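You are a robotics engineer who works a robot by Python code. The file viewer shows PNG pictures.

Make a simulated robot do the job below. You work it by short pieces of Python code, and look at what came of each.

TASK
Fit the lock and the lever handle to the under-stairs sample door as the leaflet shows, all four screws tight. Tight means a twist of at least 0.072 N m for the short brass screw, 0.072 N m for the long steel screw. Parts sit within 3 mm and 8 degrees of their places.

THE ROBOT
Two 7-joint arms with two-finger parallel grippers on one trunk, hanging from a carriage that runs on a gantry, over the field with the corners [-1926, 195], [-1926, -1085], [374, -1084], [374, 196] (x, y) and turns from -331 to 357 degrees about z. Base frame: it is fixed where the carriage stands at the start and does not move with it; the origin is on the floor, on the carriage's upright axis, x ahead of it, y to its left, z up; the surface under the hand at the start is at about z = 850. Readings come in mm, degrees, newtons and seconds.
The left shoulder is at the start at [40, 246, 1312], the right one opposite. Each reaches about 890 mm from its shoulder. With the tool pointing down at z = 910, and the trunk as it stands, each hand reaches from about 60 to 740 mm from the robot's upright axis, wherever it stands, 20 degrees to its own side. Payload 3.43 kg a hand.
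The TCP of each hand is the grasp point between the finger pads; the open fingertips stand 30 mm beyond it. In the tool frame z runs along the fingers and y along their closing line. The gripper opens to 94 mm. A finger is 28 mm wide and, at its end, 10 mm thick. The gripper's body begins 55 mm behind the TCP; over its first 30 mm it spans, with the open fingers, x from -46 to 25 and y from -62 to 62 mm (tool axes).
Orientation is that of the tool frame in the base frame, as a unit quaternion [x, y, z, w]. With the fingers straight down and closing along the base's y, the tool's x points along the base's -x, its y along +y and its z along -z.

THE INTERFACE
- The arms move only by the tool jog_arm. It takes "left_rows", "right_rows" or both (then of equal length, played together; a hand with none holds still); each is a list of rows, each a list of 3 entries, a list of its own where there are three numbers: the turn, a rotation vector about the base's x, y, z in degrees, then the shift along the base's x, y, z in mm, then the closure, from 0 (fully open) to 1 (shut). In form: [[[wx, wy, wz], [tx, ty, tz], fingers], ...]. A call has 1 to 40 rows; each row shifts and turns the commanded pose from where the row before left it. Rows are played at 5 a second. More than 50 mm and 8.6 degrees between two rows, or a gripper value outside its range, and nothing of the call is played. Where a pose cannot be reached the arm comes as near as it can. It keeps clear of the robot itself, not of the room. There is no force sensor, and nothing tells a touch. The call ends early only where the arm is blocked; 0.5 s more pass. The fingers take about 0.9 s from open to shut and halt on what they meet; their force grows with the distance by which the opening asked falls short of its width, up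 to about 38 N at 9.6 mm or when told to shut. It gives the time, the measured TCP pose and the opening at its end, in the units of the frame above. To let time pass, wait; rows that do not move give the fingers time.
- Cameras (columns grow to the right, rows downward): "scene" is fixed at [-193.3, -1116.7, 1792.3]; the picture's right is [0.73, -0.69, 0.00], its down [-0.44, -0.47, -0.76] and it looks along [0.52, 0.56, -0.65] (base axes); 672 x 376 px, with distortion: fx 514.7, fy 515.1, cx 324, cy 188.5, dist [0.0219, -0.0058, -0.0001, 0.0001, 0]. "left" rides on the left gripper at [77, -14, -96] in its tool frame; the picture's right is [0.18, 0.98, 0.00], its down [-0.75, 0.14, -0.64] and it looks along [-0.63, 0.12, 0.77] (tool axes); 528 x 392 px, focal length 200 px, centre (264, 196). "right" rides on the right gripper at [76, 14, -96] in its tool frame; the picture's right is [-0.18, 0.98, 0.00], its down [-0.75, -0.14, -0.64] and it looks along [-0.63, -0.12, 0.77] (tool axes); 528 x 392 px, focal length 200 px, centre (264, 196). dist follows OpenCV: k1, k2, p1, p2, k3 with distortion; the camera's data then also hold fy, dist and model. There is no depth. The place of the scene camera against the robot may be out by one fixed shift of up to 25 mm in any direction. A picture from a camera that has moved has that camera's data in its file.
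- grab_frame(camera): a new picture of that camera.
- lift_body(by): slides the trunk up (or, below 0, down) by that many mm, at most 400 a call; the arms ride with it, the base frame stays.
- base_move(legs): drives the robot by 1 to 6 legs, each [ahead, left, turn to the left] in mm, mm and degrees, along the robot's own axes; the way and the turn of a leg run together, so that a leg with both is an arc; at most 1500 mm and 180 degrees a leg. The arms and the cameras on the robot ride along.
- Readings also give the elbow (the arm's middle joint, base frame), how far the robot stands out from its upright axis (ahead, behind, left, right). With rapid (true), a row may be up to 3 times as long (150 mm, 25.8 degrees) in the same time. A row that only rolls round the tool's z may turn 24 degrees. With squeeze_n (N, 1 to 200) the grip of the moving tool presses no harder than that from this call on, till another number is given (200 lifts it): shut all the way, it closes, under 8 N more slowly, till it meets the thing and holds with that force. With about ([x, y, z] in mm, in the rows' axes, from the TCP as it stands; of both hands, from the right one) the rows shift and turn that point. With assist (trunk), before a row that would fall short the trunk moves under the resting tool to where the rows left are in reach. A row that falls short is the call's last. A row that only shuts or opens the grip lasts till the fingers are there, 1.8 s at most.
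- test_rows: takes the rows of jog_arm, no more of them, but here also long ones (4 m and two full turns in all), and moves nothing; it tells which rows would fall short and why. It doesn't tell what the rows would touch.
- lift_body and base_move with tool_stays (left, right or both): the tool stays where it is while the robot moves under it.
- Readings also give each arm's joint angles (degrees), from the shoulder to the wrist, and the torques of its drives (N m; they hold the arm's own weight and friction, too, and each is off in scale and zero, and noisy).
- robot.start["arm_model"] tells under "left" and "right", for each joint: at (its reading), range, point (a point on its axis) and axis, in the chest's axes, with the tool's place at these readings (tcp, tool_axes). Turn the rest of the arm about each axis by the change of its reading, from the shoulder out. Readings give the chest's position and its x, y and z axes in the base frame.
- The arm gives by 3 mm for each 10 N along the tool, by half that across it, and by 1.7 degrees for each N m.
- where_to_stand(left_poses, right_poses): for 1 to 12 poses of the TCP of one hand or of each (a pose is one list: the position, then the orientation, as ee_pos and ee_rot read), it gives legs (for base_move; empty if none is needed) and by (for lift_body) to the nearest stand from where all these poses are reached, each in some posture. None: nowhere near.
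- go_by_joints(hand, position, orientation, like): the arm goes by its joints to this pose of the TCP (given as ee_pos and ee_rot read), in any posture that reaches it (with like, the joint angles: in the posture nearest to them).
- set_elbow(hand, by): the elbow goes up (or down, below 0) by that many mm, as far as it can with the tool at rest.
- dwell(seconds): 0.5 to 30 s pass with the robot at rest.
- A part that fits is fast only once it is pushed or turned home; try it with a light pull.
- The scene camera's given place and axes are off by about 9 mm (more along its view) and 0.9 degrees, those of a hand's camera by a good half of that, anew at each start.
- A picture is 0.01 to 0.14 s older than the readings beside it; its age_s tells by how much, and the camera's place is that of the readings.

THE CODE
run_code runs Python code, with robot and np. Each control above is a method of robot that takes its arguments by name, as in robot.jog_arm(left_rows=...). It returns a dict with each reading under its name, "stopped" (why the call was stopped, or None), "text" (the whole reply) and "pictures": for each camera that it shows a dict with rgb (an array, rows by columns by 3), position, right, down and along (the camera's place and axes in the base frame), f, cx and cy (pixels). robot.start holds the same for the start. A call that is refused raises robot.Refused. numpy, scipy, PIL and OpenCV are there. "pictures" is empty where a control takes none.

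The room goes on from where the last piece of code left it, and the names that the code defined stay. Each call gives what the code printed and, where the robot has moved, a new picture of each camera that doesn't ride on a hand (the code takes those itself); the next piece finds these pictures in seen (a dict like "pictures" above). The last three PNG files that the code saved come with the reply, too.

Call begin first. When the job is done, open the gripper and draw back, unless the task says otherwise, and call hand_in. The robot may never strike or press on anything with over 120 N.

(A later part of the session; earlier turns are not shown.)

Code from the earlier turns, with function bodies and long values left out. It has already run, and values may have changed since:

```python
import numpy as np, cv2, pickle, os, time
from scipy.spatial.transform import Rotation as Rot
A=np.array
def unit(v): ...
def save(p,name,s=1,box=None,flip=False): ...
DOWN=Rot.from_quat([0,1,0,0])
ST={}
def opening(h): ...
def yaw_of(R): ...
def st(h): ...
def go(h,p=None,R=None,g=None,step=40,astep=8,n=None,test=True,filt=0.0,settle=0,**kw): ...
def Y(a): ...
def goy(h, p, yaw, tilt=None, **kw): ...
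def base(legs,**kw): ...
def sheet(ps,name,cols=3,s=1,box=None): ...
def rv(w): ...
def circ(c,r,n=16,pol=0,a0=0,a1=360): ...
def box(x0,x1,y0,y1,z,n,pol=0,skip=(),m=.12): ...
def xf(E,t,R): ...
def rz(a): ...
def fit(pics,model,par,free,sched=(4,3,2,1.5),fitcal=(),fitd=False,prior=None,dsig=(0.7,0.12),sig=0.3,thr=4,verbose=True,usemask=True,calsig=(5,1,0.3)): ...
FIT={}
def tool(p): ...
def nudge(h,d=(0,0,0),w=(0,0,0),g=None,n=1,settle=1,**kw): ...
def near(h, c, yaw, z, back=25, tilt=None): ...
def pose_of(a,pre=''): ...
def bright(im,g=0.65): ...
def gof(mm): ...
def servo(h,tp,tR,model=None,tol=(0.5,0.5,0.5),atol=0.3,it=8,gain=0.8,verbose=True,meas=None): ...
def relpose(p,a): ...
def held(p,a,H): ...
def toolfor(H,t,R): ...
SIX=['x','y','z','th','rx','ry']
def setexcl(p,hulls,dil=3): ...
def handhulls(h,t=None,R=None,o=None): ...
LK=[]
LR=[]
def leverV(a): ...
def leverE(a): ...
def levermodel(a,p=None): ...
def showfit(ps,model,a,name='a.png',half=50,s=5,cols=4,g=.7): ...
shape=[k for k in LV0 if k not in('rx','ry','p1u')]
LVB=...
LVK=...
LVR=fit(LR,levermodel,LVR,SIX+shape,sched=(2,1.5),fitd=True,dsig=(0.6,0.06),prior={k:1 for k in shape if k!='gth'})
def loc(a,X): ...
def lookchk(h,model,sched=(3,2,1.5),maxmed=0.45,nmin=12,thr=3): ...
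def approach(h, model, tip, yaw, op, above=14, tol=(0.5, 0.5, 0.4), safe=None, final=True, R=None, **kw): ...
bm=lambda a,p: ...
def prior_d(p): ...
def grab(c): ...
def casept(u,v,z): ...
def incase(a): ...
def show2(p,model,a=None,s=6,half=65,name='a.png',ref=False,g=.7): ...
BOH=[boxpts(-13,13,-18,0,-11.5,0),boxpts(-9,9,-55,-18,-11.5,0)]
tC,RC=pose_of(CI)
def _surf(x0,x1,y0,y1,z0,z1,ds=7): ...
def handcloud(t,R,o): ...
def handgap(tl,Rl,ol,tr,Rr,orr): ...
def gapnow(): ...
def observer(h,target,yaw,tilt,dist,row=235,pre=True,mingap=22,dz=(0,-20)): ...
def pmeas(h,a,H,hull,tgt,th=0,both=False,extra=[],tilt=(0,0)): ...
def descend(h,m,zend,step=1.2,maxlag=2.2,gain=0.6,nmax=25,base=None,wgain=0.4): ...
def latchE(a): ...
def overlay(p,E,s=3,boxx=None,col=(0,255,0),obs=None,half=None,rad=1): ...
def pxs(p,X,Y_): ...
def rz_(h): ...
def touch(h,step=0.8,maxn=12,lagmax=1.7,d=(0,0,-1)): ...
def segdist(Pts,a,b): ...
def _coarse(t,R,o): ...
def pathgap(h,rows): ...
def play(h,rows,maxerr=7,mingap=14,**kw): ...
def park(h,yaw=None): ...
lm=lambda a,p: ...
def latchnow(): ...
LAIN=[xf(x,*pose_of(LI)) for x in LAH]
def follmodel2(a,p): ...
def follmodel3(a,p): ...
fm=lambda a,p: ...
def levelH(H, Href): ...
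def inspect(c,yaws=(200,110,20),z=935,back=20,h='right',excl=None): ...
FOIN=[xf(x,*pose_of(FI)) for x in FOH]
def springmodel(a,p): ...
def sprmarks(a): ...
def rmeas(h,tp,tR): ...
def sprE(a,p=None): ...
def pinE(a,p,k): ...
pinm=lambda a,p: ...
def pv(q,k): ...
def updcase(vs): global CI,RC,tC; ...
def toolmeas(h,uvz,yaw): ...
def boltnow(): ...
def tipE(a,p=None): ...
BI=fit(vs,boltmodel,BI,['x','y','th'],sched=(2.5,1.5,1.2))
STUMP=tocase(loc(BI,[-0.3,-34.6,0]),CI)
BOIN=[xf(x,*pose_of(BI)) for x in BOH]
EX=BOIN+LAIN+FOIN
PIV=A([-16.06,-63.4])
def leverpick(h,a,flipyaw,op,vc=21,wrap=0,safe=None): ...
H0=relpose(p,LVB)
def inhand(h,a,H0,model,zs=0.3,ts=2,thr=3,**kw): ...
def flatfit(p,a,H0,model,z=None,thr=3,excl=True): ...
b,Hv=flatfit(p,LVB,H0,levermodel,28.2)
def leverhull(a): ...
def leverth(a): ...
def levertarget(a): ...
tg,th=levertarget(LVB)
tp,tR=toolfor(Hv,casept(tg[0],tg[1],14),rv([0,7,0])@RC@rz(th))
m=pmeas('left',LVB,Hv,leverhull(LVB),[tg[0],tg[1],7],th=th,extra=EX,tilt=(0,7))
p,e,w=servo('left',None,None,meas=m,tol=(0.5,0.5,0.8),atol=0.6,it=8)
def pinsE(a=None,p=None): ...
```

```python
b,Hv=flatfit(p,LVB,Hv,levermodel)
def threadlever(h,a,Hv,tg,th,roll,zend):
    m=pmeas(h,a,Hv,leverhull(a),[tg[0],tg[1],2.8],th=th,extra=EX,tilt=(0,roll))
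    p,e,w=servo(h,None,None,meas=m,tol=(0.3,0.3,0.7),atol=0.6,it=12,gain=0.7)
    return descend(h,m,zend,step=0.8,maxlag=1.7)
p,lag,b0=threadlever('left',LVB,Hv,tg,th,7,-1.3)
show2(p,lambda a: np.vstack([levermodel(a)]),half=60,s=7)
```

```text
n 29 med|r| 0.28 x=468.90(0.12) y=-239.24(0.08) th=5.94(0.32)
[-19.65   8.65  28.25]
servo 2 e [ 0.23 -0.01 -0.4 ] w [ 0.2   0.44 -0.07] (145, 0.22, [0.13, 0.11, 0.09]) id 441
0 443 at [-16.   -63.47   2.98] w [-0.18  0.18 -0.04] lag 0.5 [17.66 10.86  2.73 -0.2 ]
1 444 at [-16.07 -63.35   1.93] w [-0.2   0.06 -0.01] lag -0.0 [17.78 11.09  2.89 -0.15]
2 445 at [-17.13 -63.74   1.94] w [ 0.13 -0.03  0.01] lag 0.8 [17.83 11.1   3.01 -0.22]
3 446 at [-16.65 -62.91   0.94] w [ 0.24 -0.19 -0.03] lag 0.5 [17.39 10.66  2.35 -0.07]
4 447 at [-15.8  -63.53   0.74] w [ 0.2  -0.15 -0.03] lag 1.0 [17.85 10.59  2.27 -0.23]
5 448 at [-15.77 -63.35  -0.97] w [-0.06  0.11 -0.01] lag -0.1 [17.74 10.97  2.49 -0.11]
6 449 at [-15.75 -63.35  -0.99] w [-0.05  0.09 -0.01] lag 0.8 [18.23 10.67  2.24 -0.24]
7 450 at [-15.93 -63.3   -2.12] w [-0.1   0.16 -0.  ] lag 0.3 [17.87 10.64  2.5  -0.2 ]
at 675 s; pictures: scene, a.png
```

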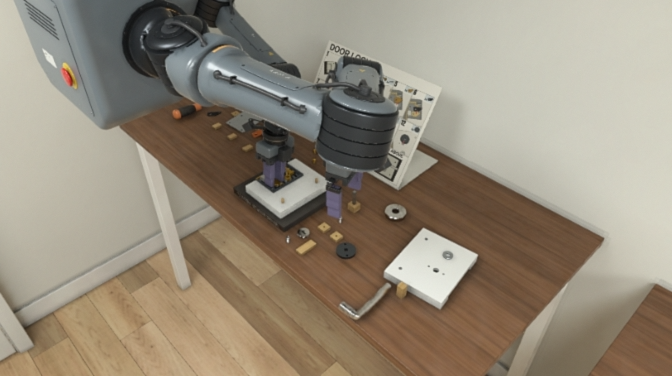

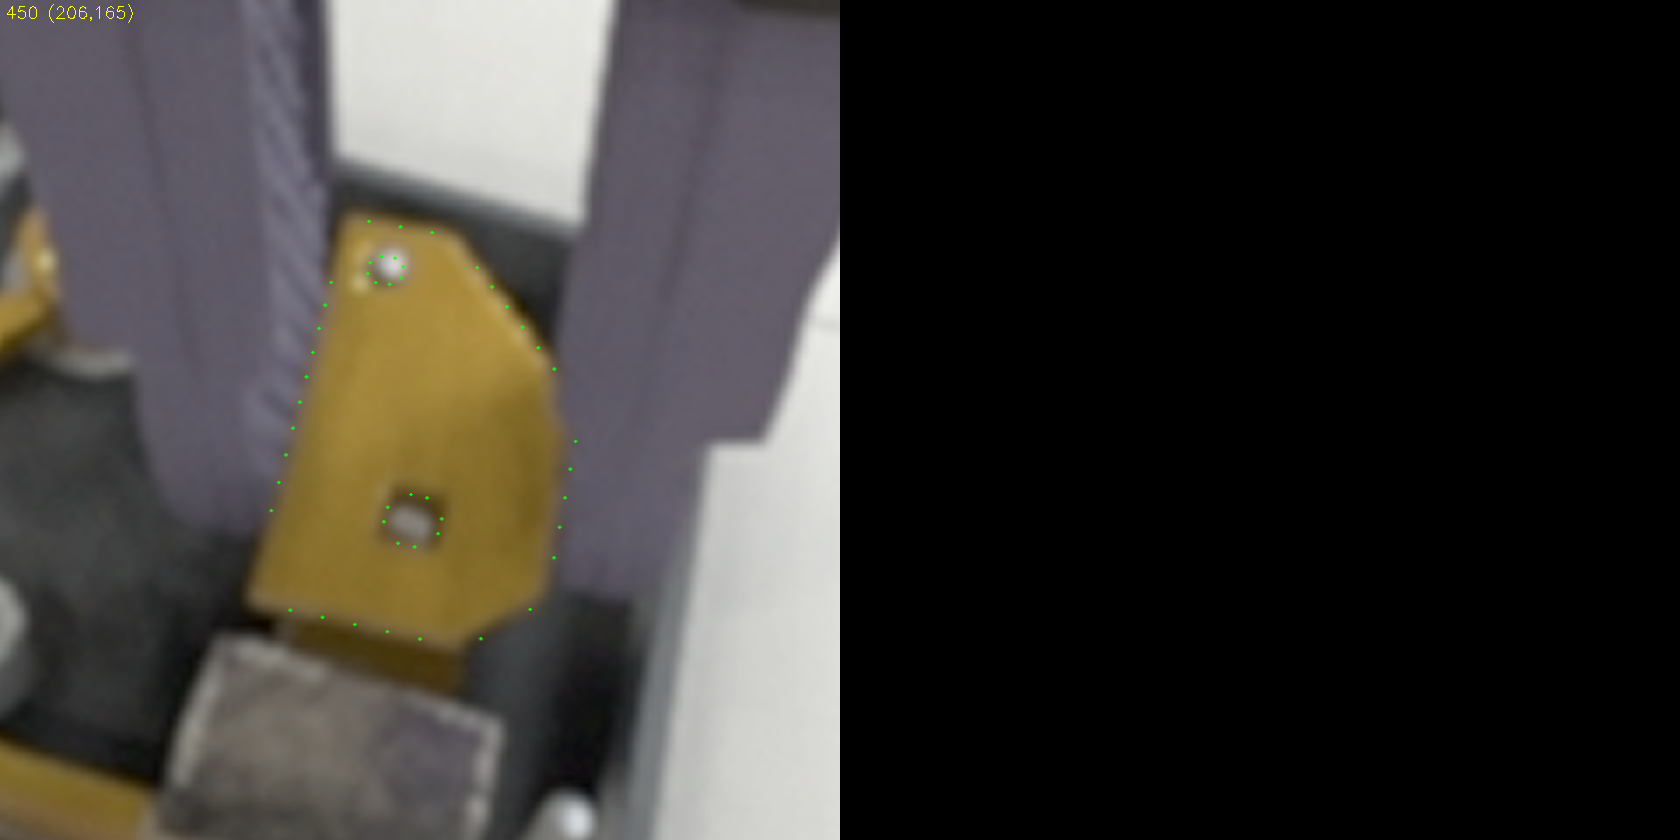

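```python
pb=p['part']
nudge('left',[0,0,0.3],g=gof(32),settle=3,squeeze_n=200); nudge('left',[0,0,20],n=3)
def checklever(h,a,pb,ztop,yaws,thr=3):
    a0=dict(pb,rx=0,ry=0,z=casept(0,0,ztop)[2]); hull=[xf(x,*pose_of(a0)) for x in leverhull(a)]
    vs=inspect(casept(-24,-42,0),yaws=yaws,z=936,back=12,h=h,excl=EX+hull)
    b=fit(vs,levermodel,a0,SIX,sched=(3,2,1.5,1.2),thr=thr); print(incase(b)); showfit(vs,levermodel,b,half=55,s=5,cols=3); return b,vs
LBI,vs=checklever('left',LVB,pb,-7,(-85,-175,-265))
```

```text
n 124 med|r| 0.19 x=469.35(0.06) y=-240.19(0.05) z=890.60(0.13) th=6.79(0.18) rx=0.21(0.30) ry=0.62(0.49)
(array([-16.03, -63.53,  -7.18]), array([0.25, 0.58, 6.38]))
at 684 s; pictures: scene, a.png
```

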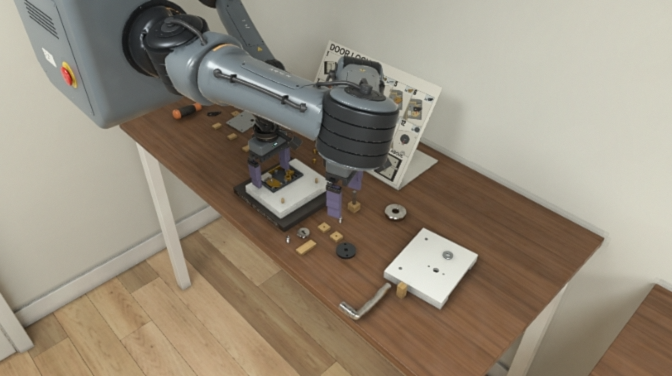

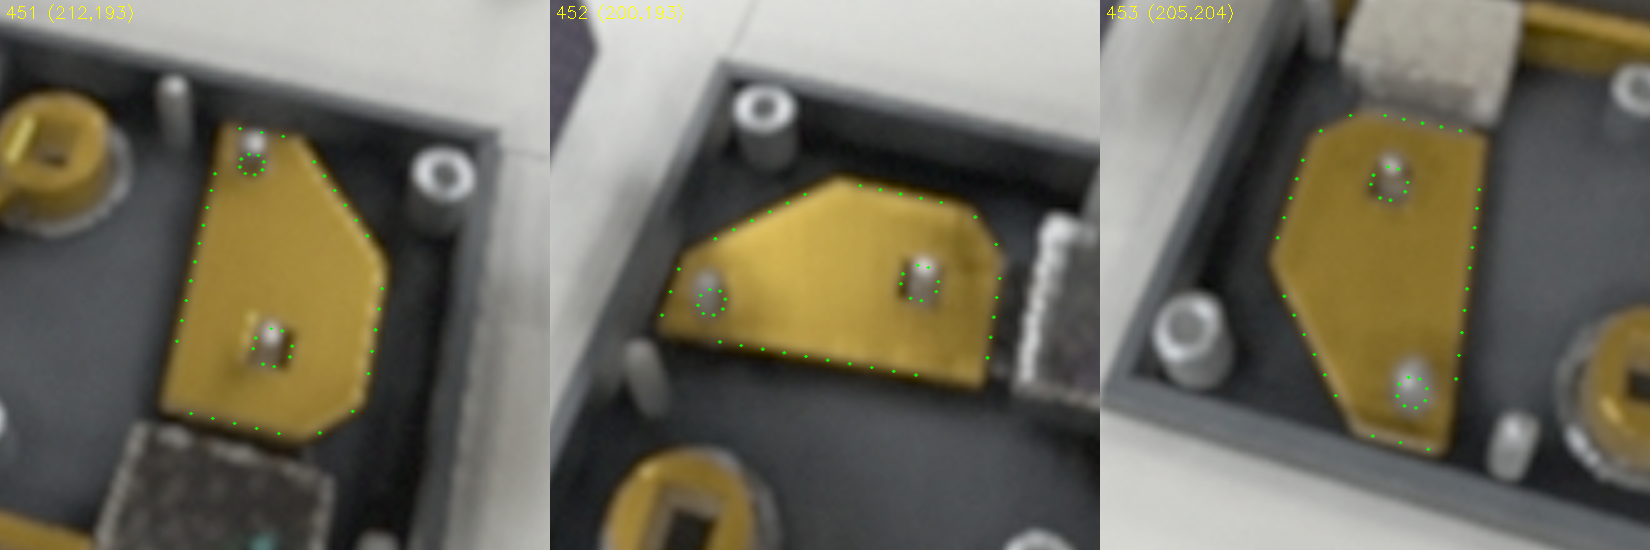

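```python
EX=BOIN+LAIN+FOIN+[xf(x,*pose_of(LBI)) for x in leverhull(LBI)]
nudge('left',[0,0,40],n=2); goy('left',[520,-50,990],-100); base([[30,70,0]])
goy('left',[580,240,960],-36)
LK.append(near('left',(572,252),-36,905,5))
LVK.update(p3u=-17.6,p3v=35.8,p4u=-19.9,p4v=15.5,p2u=-12.9,p2v=40.6,z=852)
LVK=fit(LK,levermodel,LVK,['x','y','th']+shape,sched=(2,1.5,1.2),fitd=True,dsig=(0.5,0.06),thr=2,prior={k:1 for k in shape if k!='gth'})
print([round(float(np.median(np.abs(r))),2) for r in FIT['res']])
p,lag=leverpick('left',LVK,-180,35,safe=30)
print(relpose(p,LVK)[0],tool(p)[0]); save(bright(overlay(p,levermodel(LVK),6,half=70),.6),'a.png')
```

```text
base [180.8, -71.2, -0.4] [178.4, -72.3, 1415.3]
454 [576.0, 249.1, 905.0] -36 err [ 0.5  -0.75  0.45] j [69, 55, -108, 99, -57, -17, 96] 1416.1
n 234 med|r| 0.13 x=591.89(0.25) y=245.74(0.25) th=54.07(0.18) hr=2.60(0.05) gs=6.30(0.09) gu=-7.06(0.10) gv=29.74(0.10) gth=-2.64(2.80) p0u=4.59(0.12) p0v=-6.28(0.16) p1v=39.37(0.15) p2u=-13.10(0.23) p2v=41.26(0.15) p3u=-17.79(0.18) p3v=36.05(0.30) p4u=-19.88(0.13) p4v=14.68(0.27) p5u=-6.68(0.20) p5v=-5.19(0.17)
[0.12, 0.13, 0.17, 0.1, 0.12]
width 25.153889119580867
servo 4 e [ 0.57 -0.41 -0.58] w [-0.14  0.14 -0.2 ] (47, 0.24, [0.19, 0.17, 0.3]) id 459
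servo 1 e [-0.74  0.49  0.35] w [-0.12  0.13 -0.21] (38, 0.19, [0.18, 0.16, 0.29]) id 461
touch [(882.57, 1.0, 16.45), (880.88, 0.0, 15.72), (880.32, 0.1, 15.9), (880.65, 1.2, 16.6), (880.21, 1.4, 15.68)]
[-21.26   6.88  27.58] [570.84 253.27 879.57]
at 704 s; pictures: scene, a.png
```

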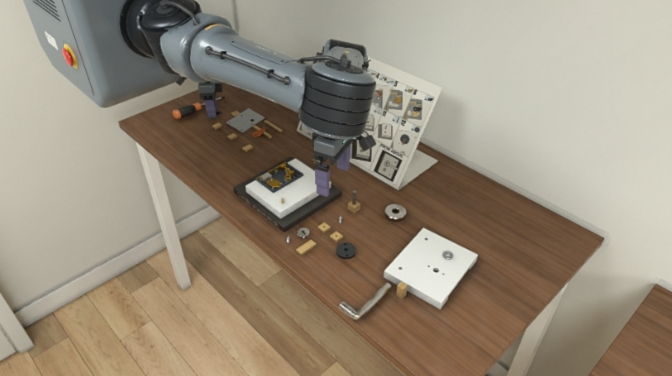

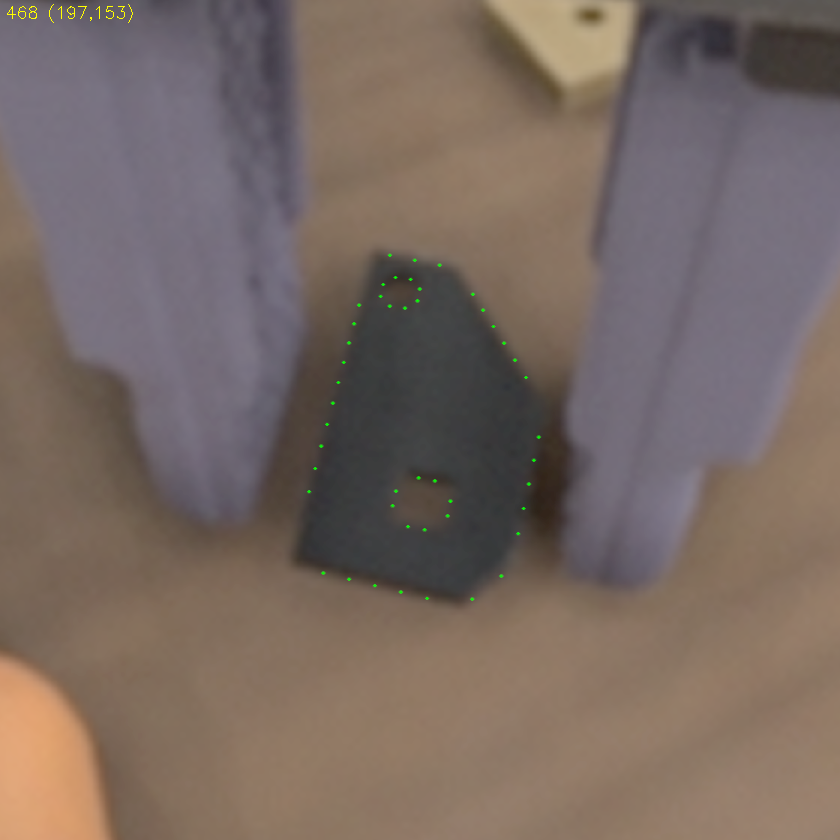

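```python
nudge('left',[0,0,0.4]); p=lookchk('left',lambda _,p: levermodel(LVK),thr=2); H0=relpose(p,LVK); print(H0[0])
nudge('left',g=1,settle=3,squeeze_n=22); print(opening('left'))
nudge('left',[0,0,14],n=3); print(opening('left'))
p,b,Hv=inhand('left',LVK,H0,levermodel,thr=2)
b,Hv=flatfit(p,LVK,H0,levermodel,28.1,thr=2); i1=bright(overlay(p,levermodel(b),6,half=60),.6)
assert opening('left')>20 and FIT['med']<0.35
tg,th=levertarget(LVK); print(tg,th)
go('left',[570,200,965],step=15); base([[-30,-70,0]])
tp,tR=toolfor(Hv,casept(tg[0],tg[1],14),rv([0,3,0])@RC@rz(th)); print(tp,yaw_of(tR))
go('left',tp+[0,0,30],Y(yaw_of(tR)),filt=0.6,step=20,astep=5); go('left',tp,tR,settle=1,filt=0.5,step=15); st('left')
m=pmeas('left',LVK,Hv,leverhull(LVK),[tg[0],tg[1],7],th=th,extra=EX,tilt=(0,3))
p,e,w=servo('left',None,None,meas=m,tol=(0.6,0.6,0.9),atol=0.6,it=8)
save(np.hstack([i1,bright(overlay(p,levermodel(p['part']),6,half=60),.6)]),'a.png')
```

```text
[-21.48   8.14  27.79]
24.7
24.7
n 30 med|r| 0.14 x=589.47(0.23) y=245.86(0.15) z=866.83(0.29) th=54.75(0.31) rx=-1.28(0.94) ry=0.29(0.70)
in hand [-21.36   7.92  27.79] [ 1.17 -0.55 -1.12]
n 27 med|r| 0.22 x=589.48(0.09) y=245.70(0.11) th=54.66(0.36)
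[-21.47   7.8   28.1 ]
[-16.09 -63.32] 7.180562204972928
base [150.3, -137.4, 0.0] [148.0, -140.6, 1415.1]
[ 461.12 -219.28  940.34] -85.0920716649919
left pos [ 461.1 -220.6  938.4] yaw -85.3 z [-0.044, -0.0, -0.999] open 24.6 j [73.5, -5.6, -112.2, 87.7, -68.7, -13.0, 98.7] t 714.6
servo 2 e [-0.02 -0.16 -0.15] w [ 0.07  0.12 -0.21] (147, 0.2, [0.13, 0.11, 0.1]) id 473
at 716 s; pictures: scene, a.png
```

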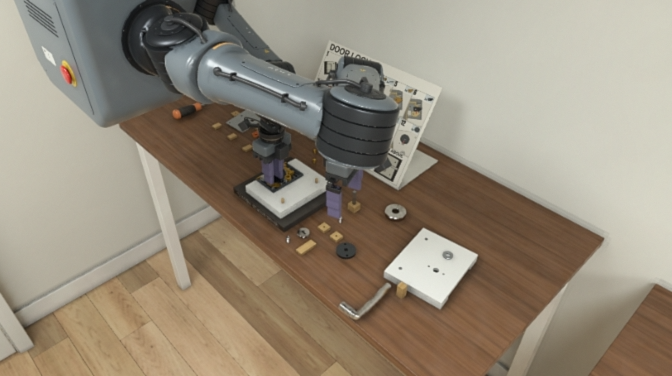

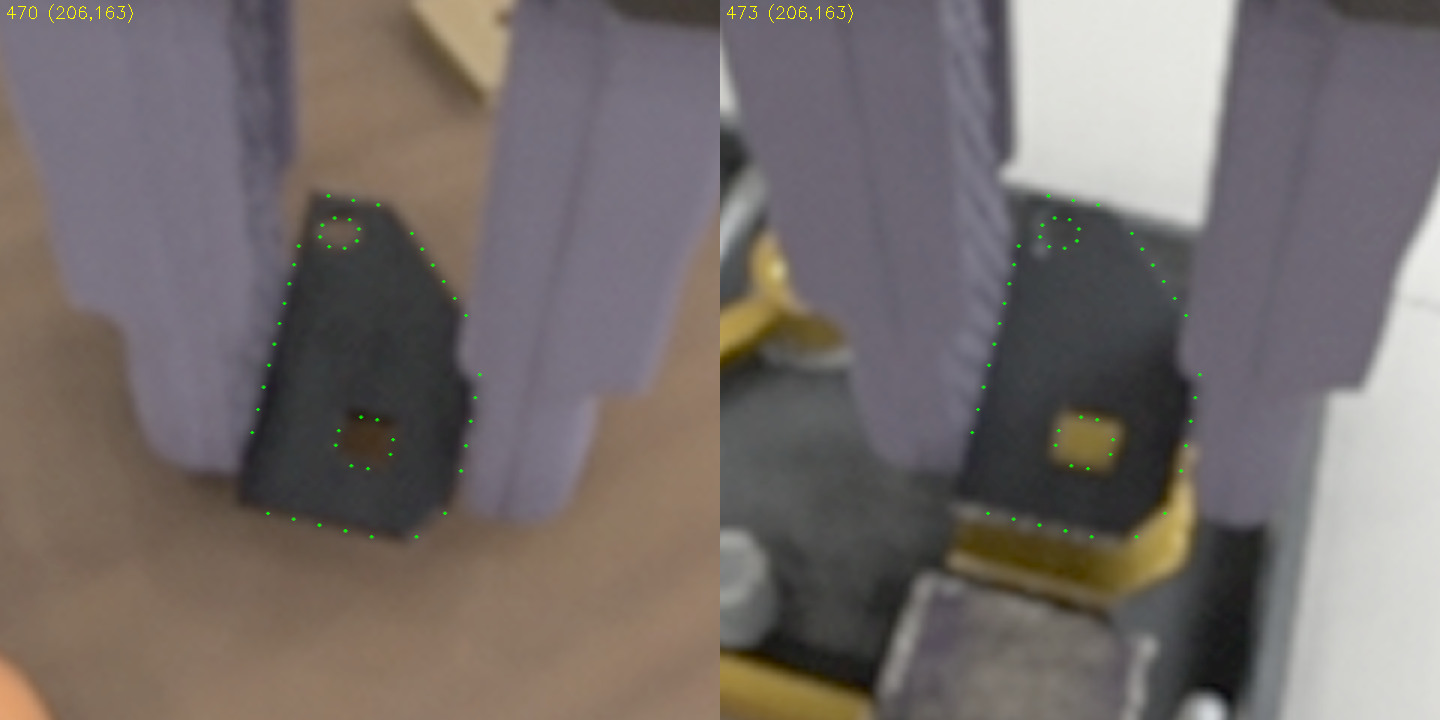

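```python
p,lag,b0=threadlever('left',LVK,Hv,tg,th,3,-2.8)
show2(p,lambda a: np.vstack([levermodel(a)]),half=60,s=6,name='b.png',g=.6)
assert lag<1.5 and p['z']<-2
pb=p['part']
nudge('left',[0.3,0,0],g=gof(28.5),settle=3,squeeze_n=200); nudge('left',[0,0,20],n=4)
LKI,vs=checklever('left',LVK,pb,-5.1,(-85,-175,-265),thr=2)
```

```text
servo 2 e [0.09 0.11 0.56] w [-0.31 -0.26  0.24] (149, 0.18, [0.13, 0.11, 0.09]) id 476
0 478 at [-16.4  -63.34   1.08] w [-0.29 -0.31  0.24] lag -0.2 [17.04 10.44  2.8  -0.19]
1 479 at [-15.47 -62.44   1.08] w [0.06 0.11 0.24] lag 0.7 [17.79 10.9   3.23 -0.13]
2 480 at [-15.36 -63.14   0.25] w [ 0.09  0.19 -0.16] lag 0.6 [16.26 10.91  2.95  0.36]
3 481 at [-15.44 -63.1    0.19] w [ 0.07  0.24 -0.2 ] lag 1.0 [16.76 10.66  2.71  0.34]
4 482 at [-15.53 -63.02   0.09] w [ 0.06  0.23 -0.2 ] lag 1.7 [16.83 10.56  2.7   0.36]
Traceback (most recent call last):
  File "code93", line 4, in <module>
    assert lag<1.5 and p['z']<-2
           ^^^^^^^^^^^^^^^^^^^^^
AssertionError
at 720 s; pictures: scene, b.png
```

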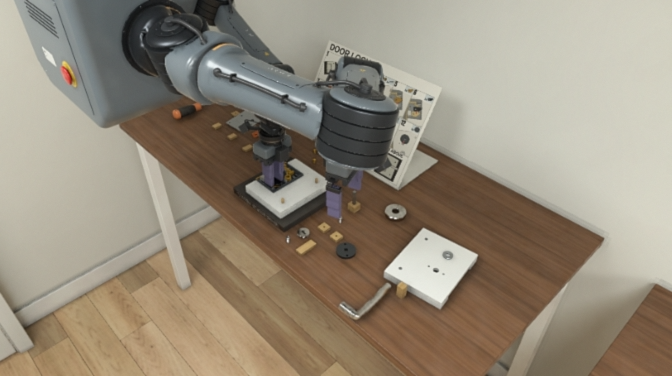

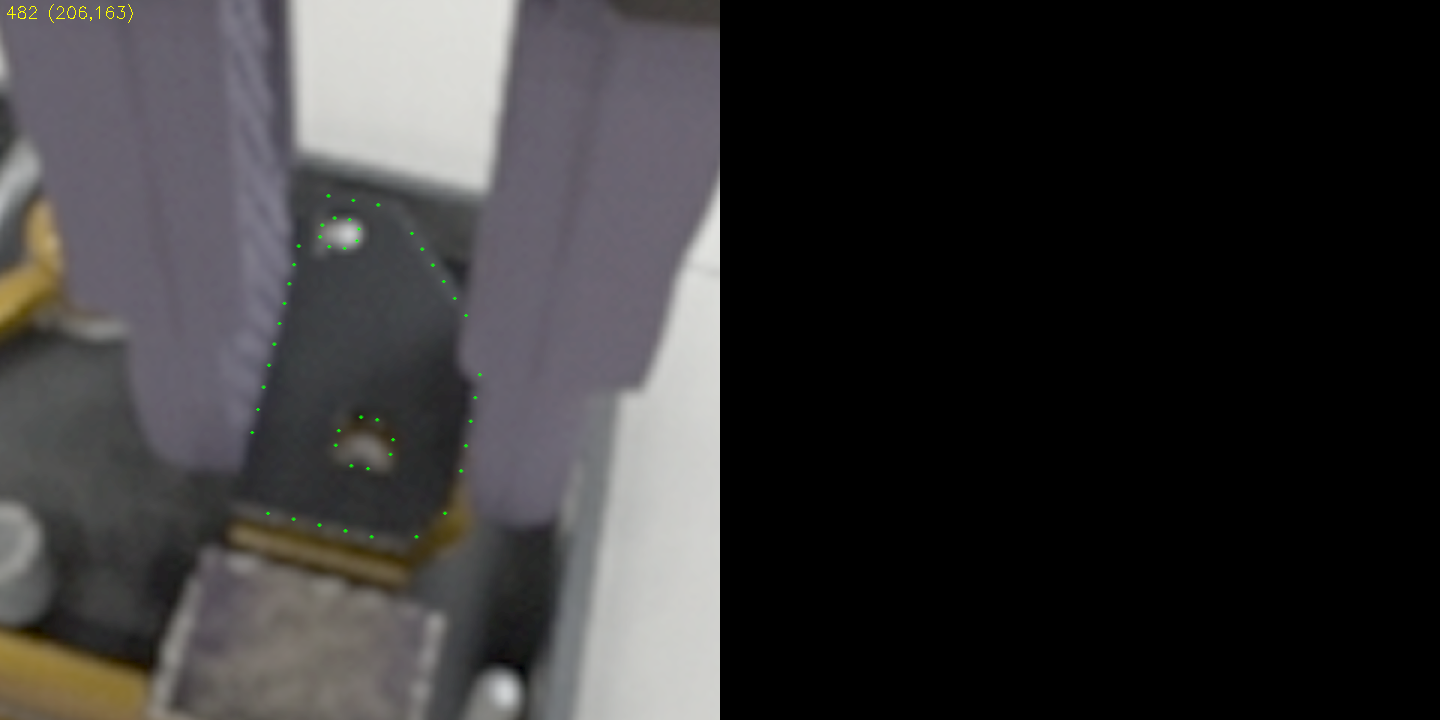

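```python
m=pmeas('left',LVK,Hv,leverhull(LVK),[-15.5,-63.1,0],th=th,extra=EX,tilt=(0,3))
nudge('left',[0.9,0,0]); p,e,w=m(); print(incase(p['part'])[0],ST['left_joint torques'])
p,lag,b0=descend('left',m,-2.8,step=0.7,maxlag=2.6,base=b0,gain=0.3)
show2(p,lambda a: np.vstack([levermodel(a)]),half=60,s=6,name='b.png',g=.6)
```

```text
[-15.85 -62.99  -0.78] [16.91, -6.46, 11.23, 2.32, 0.34, -0.06, 0.32]
0 485 at [-15.72 -62.97  -1.83] w [-0.21  0.11  0.18] lag 0.5 [17.8  11.17  2.32  0.34]
1 486 at [-15.94 -62.96  -1.77] w [ 0.05 -0.27  0.15] lag 1.3 [17.03 11.53  3.28  0.32]
2 487 at [-15.7  -62.98  -2.67] w [ 0.16 -0.37  0.23] lag 1.1 [18.06 11.06  2.91  0.43]
3 488 at [-15.79 -62.97  -4.03] w [-0.42 -0.06 -0.16] lag 0.4 [18.25 10.79  1.58  0.45]
at 722 s; pictures: scene, b.png
```

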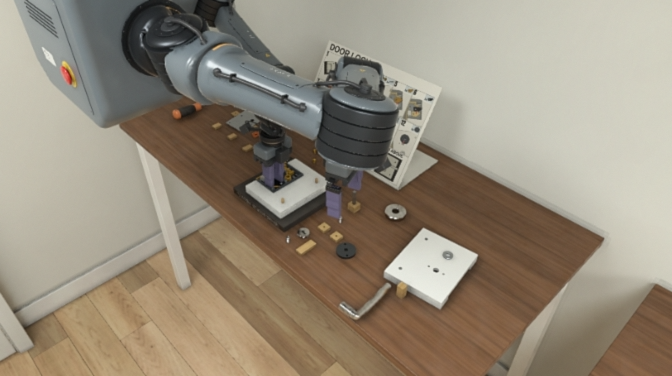

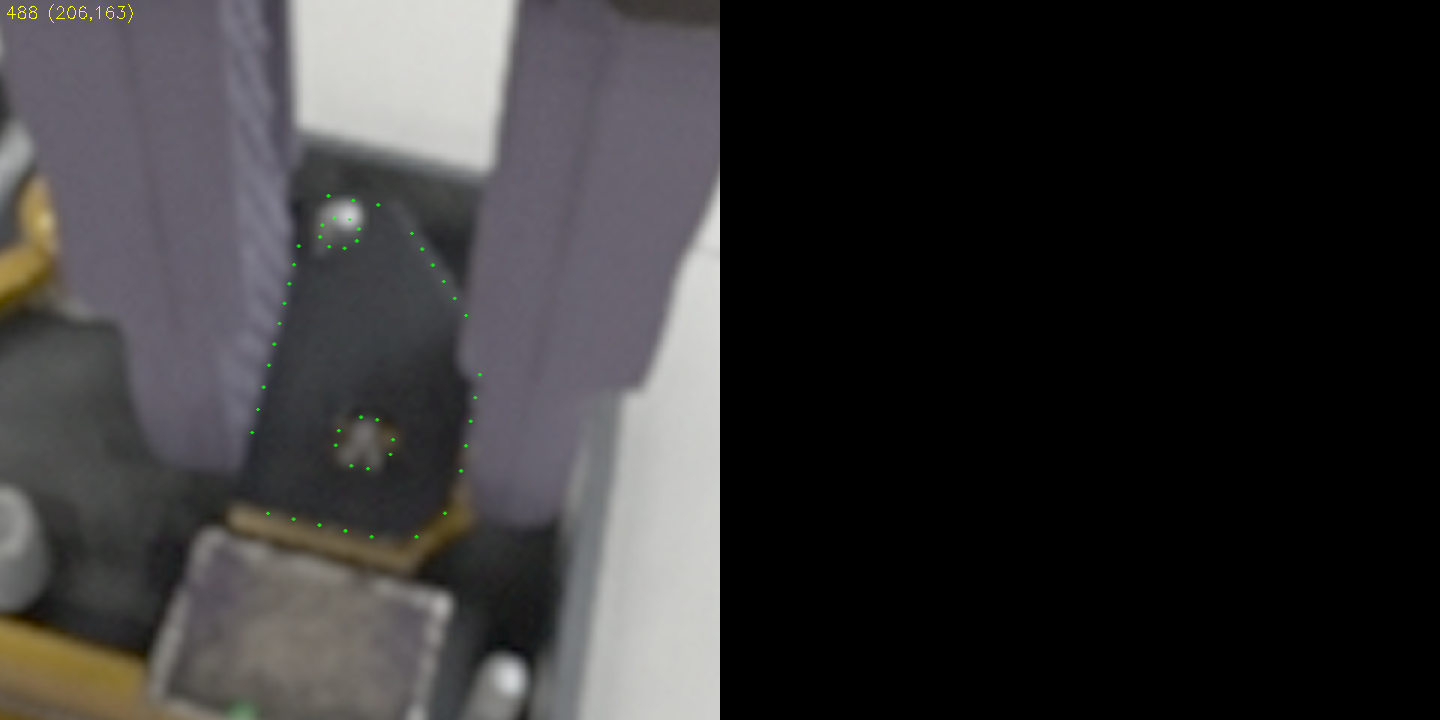

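```python
pb=p['part']
nudge('left',[0.3,0.4,0],g=gof(28.5),settle=3,squeeze_n=200); nudge('left',[0,0,20],n=4)
LKI,vs=checklever('left',LVK,pb,-5.1,(-85,-175,-265),thr=2)
```

```text
n 81 med|r| 0.23 x=469.69(0.07) y=-240.19(0.04) z=892.85(0.19) th=3.99(0.20) rx=-0.29(0.40) ry=0.52(0.74)
(array([-15.69, -63.53,  -4.93]), array([-0.26,  0.5 ,  3.58]))
at 732 s; pictures: scene, a.png
```

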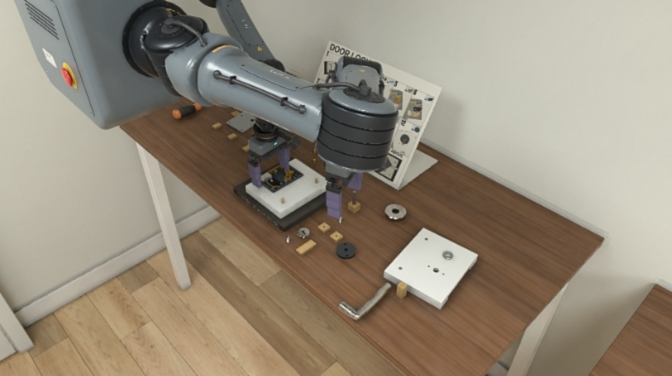

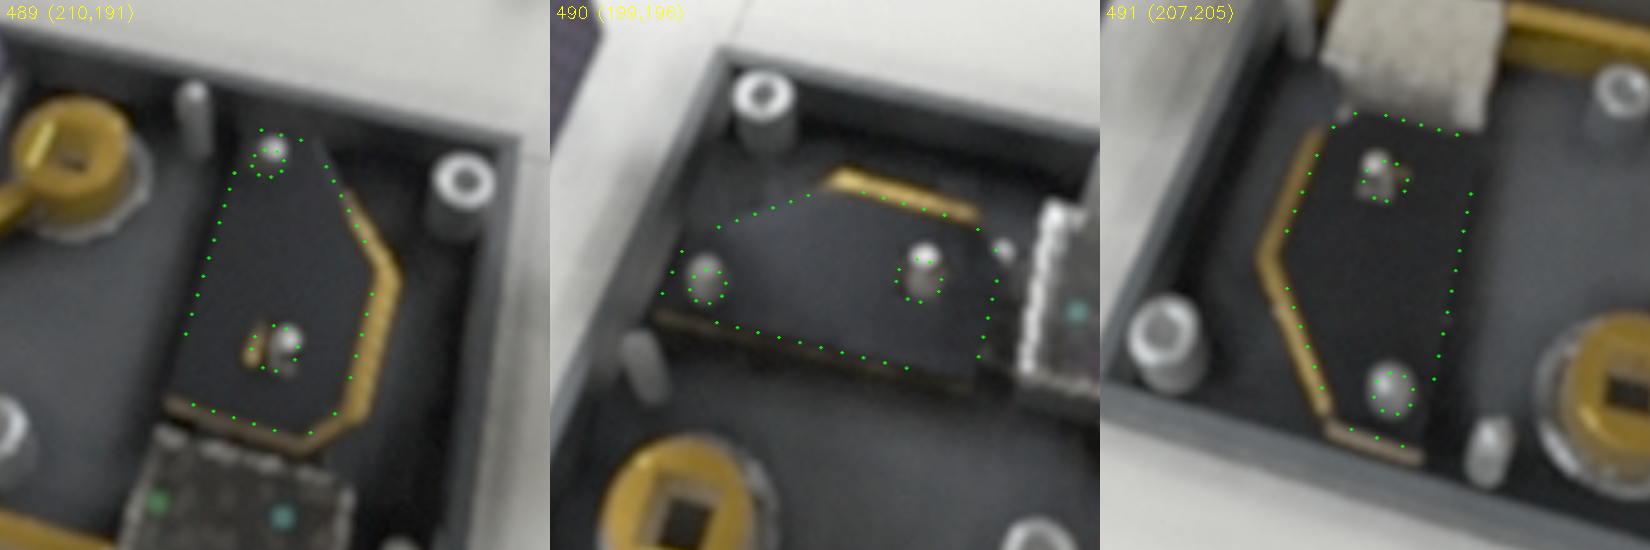

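```python
updcase(vs)
nudge('left',[0,0,40],n=2); goy('left',[560,-20,980],-130); base([[20,40,0]])
goy('left',[605,50,950],-20)
LR.append(near('left',(606,47),-20,908,10))
LVR=fit(LR,levermodel,LVR,SIX+shape,sched=(2,1.5,1.2),fitd=True,dsig=(0.45,0.06),prior={k:0.5 for k in shape if k!='gth'})
t,R=pose_of(LVR); V=leverV(LVR); print(xf(V-[0,0,2],t,R))
def stickm(a,p): return xf(box(-a['w']/2,a['w']/2,-45,45,0,[1,14,1,14],pol=1,skip=(0,2)),[a['x'],50,a['z']],np.eye(3))
for q in LR: setexcl(q,[xf(x,t,R) for x in leverhull(LVR)],4)
SK=fit(LR,stickm,dict(x=621,z=858,w=10),['x','z','w'],sched=(2,1.5))
for q in LR: q.pop('excl')
e=unit(V[1]-V[0]); n=A([e[1],-e[0],0]); c=n*(min(V@n)+V[0]@n)/2+e*22+[0,0,-2]
Rt=Rot.from_matrix(R@rz(np.degrees(np.arctan2(e[1],e[0]))-180))*DOWN; tipR=loc(LVR,c); print(tipR,yaw_of(Rt))
for o in (32,24): print(xf(A([[x,y,0] for x in(-14,14) for y in(-o/2-10,-o/2,o/2,o/2+10)],float),tipR,Rt.as_matrix()).round(1).tolist())
showfit(LR,levermodel,LVR,half=50,s=4,cols=4)
```

```text
case (array([-0.45, -0.53,  5.73]), array([-0.  ,  0.03,  0.21]))
base [165.0, -97.1, -0.7] [166.9, -98.6, 1413.4]
492 [615.4, 43.6, 908.0] -20 err [ 0.45 -0.3   0.05] j [66, 28, -99, 86, -68, -19, 126] 1412.9
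n 183 med|r| 0.12 x=626.63(0.25) y=47.22(0.25) z=864.56(0.54) th=76.28(0.18) rx=0.57(0.52) ry=-14.75(0.25) hr=2.19(0.04) gs=5.22(0.09) gu=-7.74(0.10) gv=29.29(0.13) gth=-4.42(3.07) p0u=4.95(0.11) p0v=-6.64(0.16) p1v=39.25(0.20) p2u=-13.88(0.21) p2v=40.87(0.20) p3u=-16.98(0.17) p3v=34.82(0.37) p4u=-18.63(0.14) p4v=14.36(0.26) p5u=-6.39(0.18) p5v=-5.83(0.15)
[[634.5   50.47 864.6 ]
 [591.64  62.52 853.44]
 [585.56  43.51 851.64]
 [590.54  39.05 852.91]
 [609.39  32.58 857.81]
 [631.16  39.65 863.61]]
n 71 med|r| 0.15 x=620.98(0.03) z=859.69(0.10) w=10.26(0.06)
[604.85  46.33 856.75] -15.705568333400548
[[611.4, 17.6, 858.2], [613.9, 27.2, 858.9], [621.9, 58.1, 861.4], [624.5, 67.7, 862.1], [585.2, 24.9, 851.4], [587.8, 34.6, 852.1], [595.8, 65.4, 854.6], [598.3, 75.1, 855.3]]
[[612.4, 21.4, 858.5], [614.9, 31.1, 859.2], [620.9, 54.2, 861.1], [623.5, 63.9, 861.8], [586.2, 28.8, 851.7], [588.8, 38.4, 852.4], [594.8, 61.6, 854.3], [597.3, 71.2, 855.0]]
at 742 s; pictures: scene, a.png
```

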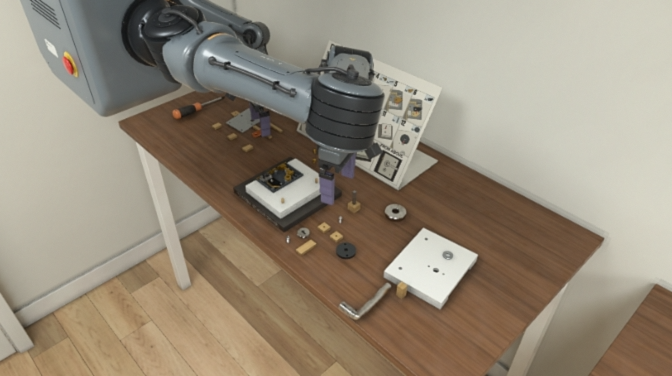

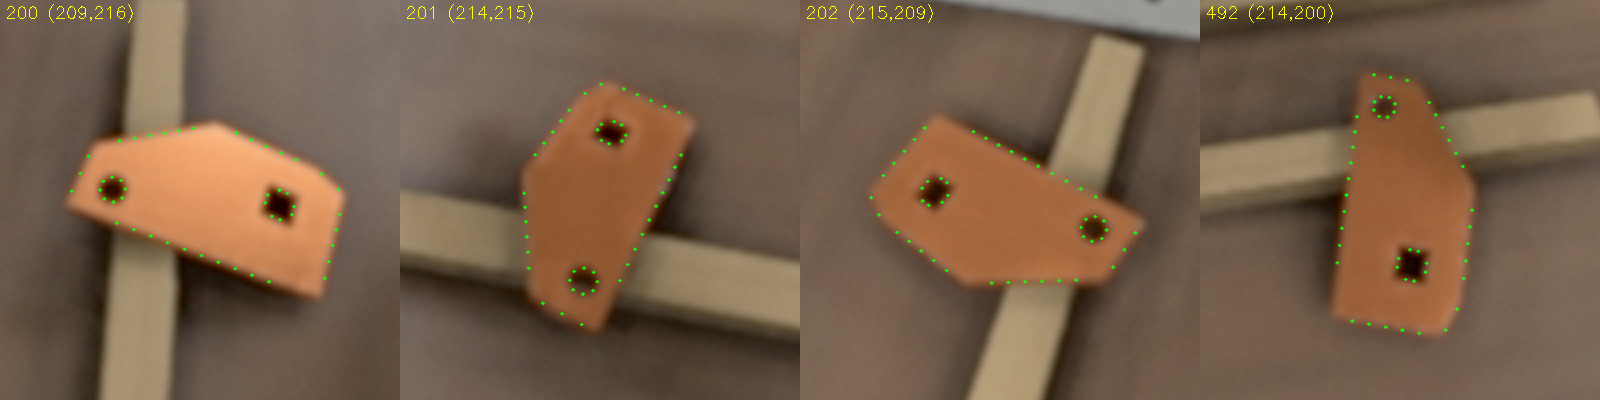

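```python
LVR['z']-=1.64
LVR=fit(LR,levermodel,LVR,['x','y','th','rx','ry']+shape,sched=(1.5,1.2),fitd=True,dsig=(0.6,0.06),prior={k:0.5 for k in shape if k!='gth'})
t,R=pose_of(LVR); V=leverV(LVR); print(xf(V-[0,0,2],t,R)[:,2])
e=unit(V[1]-V[0]); n=A([e[1],-e[0],0]); c=n*(min(V@n)+V[0]@n)/2+e*20.5+[0,0,0.3]
Rt=Rot.from_matrix(R@rz(np.degrees(np.arctan2(e[1],e[0]))-180))*DOWN; tipR=loc(LVR,c)
lm=lambda _,p: levermodel(LVR)
p=approach('left',lm,tipR,yaw_of(Rt),32,above=10,tol=(0.7,0.7,0.8),R=Rt,safe=25)
t,lag=touch('left',step=0.7,maxn=8,lagmax=1.3,d=Rt.as_matrix()[:,2])
p=lookchk('left',lm); H0=relpose(p,LVR); print(H0[0]); save(bright(overlay(p,levermodel(LVR),6,half=70),.8),'a.png')
```

```text
n 183 med|r| 0.11 x=626.71(0.32) y=47.16(0.32) th=76.23(0.18) rx=0.47(0.53) ry=-14.51(0.26) hr=2.20(0.04) gs=5.27(0.09) gu=-7.80(0.10) gv=29.46(0.11) gth=-3.92(3.07) p0u=5.03(0.11) p0v=-6.72(0.15) p1v=39.51(0.18) p2u=-13.97(0.20) p2v=41.12(0.18) p3u=-17.14(0.16) p3v=34.88(0.36) p4u=-18.74(0.13) p4v=14.47(0.27) p5u=-6.49(0.18) p5v=-5.91(0.15)
[862.95 851.85 850.11 851.4  856.22 861.97]
servo 2 e [ 0.05  0.22 -0.54] w [ 0.38 -0.21 -0.31] (45, 0.1, [0.23, 0.16, 0.26]) id 495
servo 0 e [-0.24  0.02 -0.71] w [ 0.37 -0.21 -0.29] (45, 0.11, [0.22, 0.15, 0.24]) id 496
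touch [(707.84, -1.4, 17.86), (707.91, 0.1, 18.31), (707.53, 0.3, 17.6), (706.06, -0.6, 17.4), (705.9, 0.1, 16.92), (705.89, 0.7, 16.52), (705.32, 0.8, 15.54), (705.29, 1.4, 15.76)]
[-19.56   6.8   26.78]
at 751 s; pictures: scene, a.png
```

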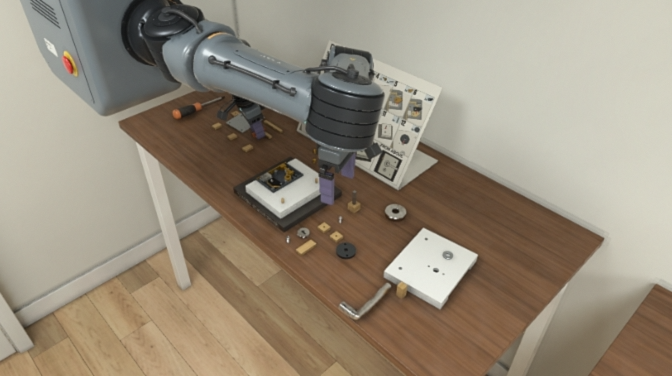

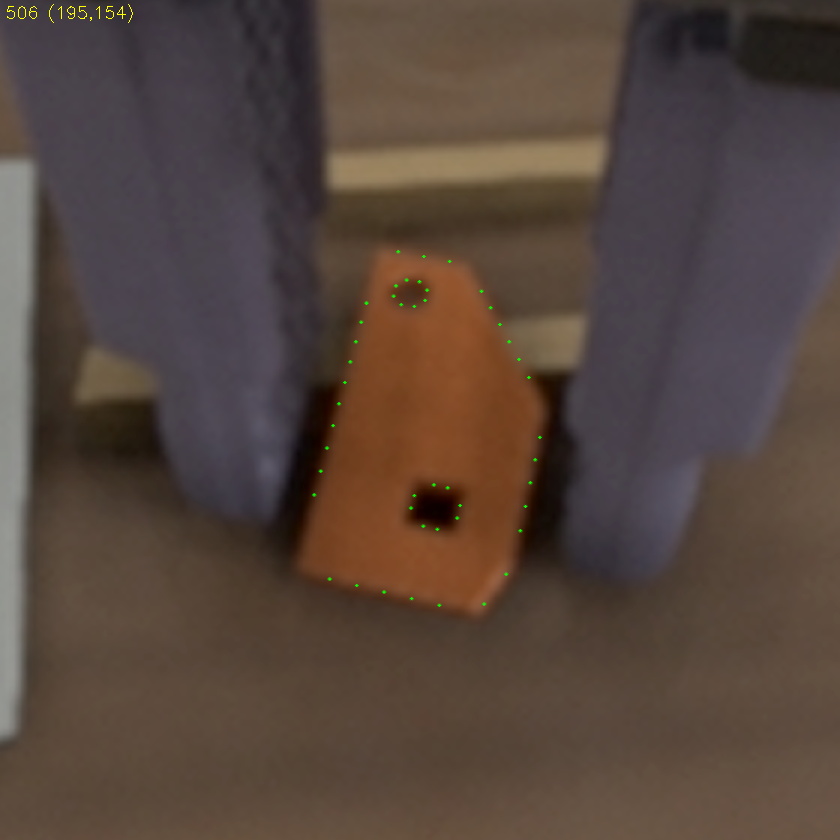

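```python
zt=Rt.as_matrix()[:,2]
nudge('left',-zt*0.7); p=lookchk('left',lm); H0=relpose(p,LVR); print(H0[0])
nudge('left',g=1,settle=3,squeeze_n=22); print(opening('left'))
nudge('left',-zt*6+[0,0,12],n=3); print(opening('left'))
go('left',[590,30,930],Y(-50),step=15,astep=4,settle=2)
p,b,Hv=inhand('left',LVR,H0,levermodel,zs=1)
save(bright(overlay(p,levermodel(b),6,half=60),.8),'a.png')
```

```text
[-19.59   6.8   26.8 ]
22.8
22.8
n 29 med|r| 0.20 x=606.60(0.39) y=19.96(0.30) z=902.55(0.60) th=42.75(0.36) rx=1.98(1.11) ry=-0.13(0.96)
in hand [-20.31   6.64  27.06] [-0.99  1.35 -1.52]
at 757 s; pictures: scene, a.png
```

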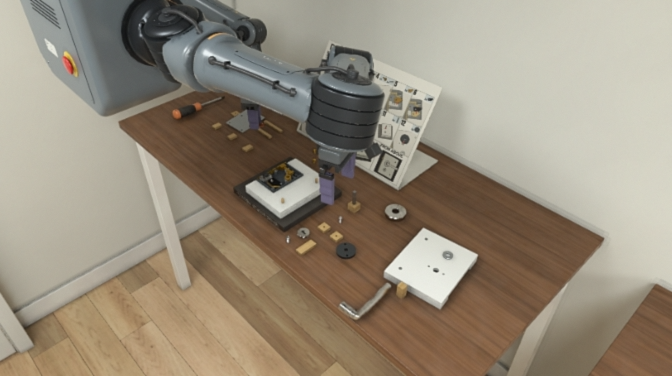

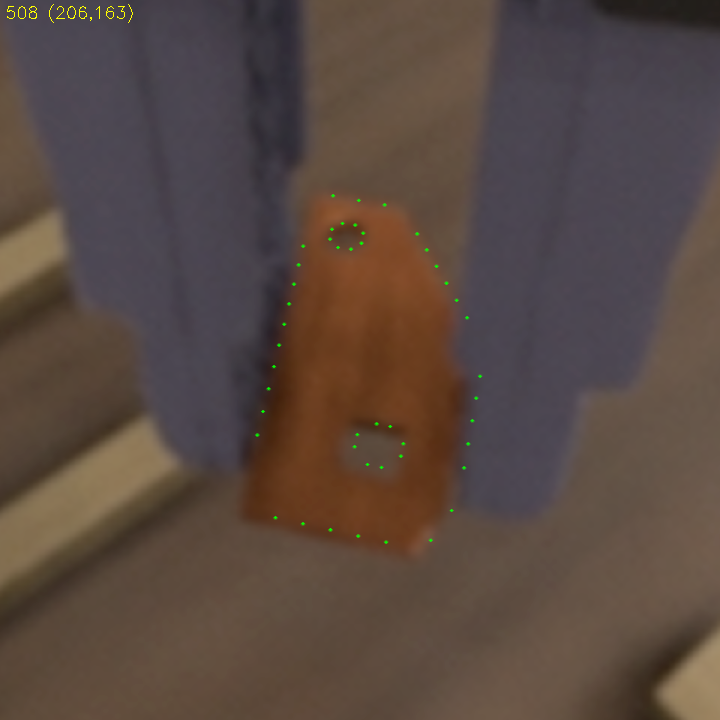

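```python
lib24=r'''
def silh(E,msign,thick,a,p,pol):
    # E in the part's frame; edges whose side face is turned to the camera are moved to the underside
    t,R=pose_of(a); c=R.T@(A(p['position'])-t); E=E.copy()
    n=msign[:,None]*np.c_[E[:,4],-E[:,3],0*E[:,3]]; vis=((c-E[:,:3])*n).sum(1)>0
    E[vis,2]-=thick; E[:,6]=pol*msign; return xf(E,t,R)
def leversil(a,p):
    E=leverE(dict(a,pol=1)); ms=E[:,6].copy(); b=a.get('bias',0)
    E[:,:2]+=b*ms[:,None]*np.c_[E[:,4],-E[:,3]]
    return silh(E,ms,2,a,p,-1)
'''
open('lib24.py','w').write(lib24); exec(lib24)
go('left',[560,-20,970],step=15); base([[-20,-45,0]])
go('left',[485,-270,950],Y(-86),step=20,astep=5,filt=0.6); go('left',[485,-268,932],settle=2)
p=grab('left'); setexcl(p,handhulls('left',*tool(p),p['open'])[:4],0)
b=fit([p],leversil,dict(held(p,LVR,Hv),bias=-0.3),SIX+['bias'],sched=(3,2,1.2),prior={'z':1,'rx':2,'ry':2}); Hv2=relpose(p,b); print(Hv2[0],np.degrees(Rot.from_matrix(Hv2[1]@H0[1].T).as_rotvec()))
b2=fit([p],leversil,dict(held(p,LVR,(A([-20,6.7,27.3]),H0[1])),bias=-0.3),['x','y','th','bias'],sched=(3,2,1.2)); Hv3=relpose(p,b2); print(Hv3[0])
sheet([bright(overlay(p,leversil(x,p),7,half=55),.8) for x in(b,b2)],'a.png',2)
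```

```text
base [145.3, -138.9, -0.3] [148.0, -143.1, 1413.4]
n 27 med|r| 0.11 x=492.86(0.18) y=-289.66(0.58) z=903.52(0.78) th=5.53(0.33) rx=1.84(1.00) ry=-0.92(1.31) bias=-0.78(0.07)
[-20.28   6.92  27.13] [-0.77  1.98 -0.62]
n 28 med|r| 0.15 x=493.01(0.10) y=-289.96(0.08) th=5.83(0.28) bias=-0.87(0.05)
[-20.6    7.04  27.3 ]
at 763 s; pictures: scene, a.png
```

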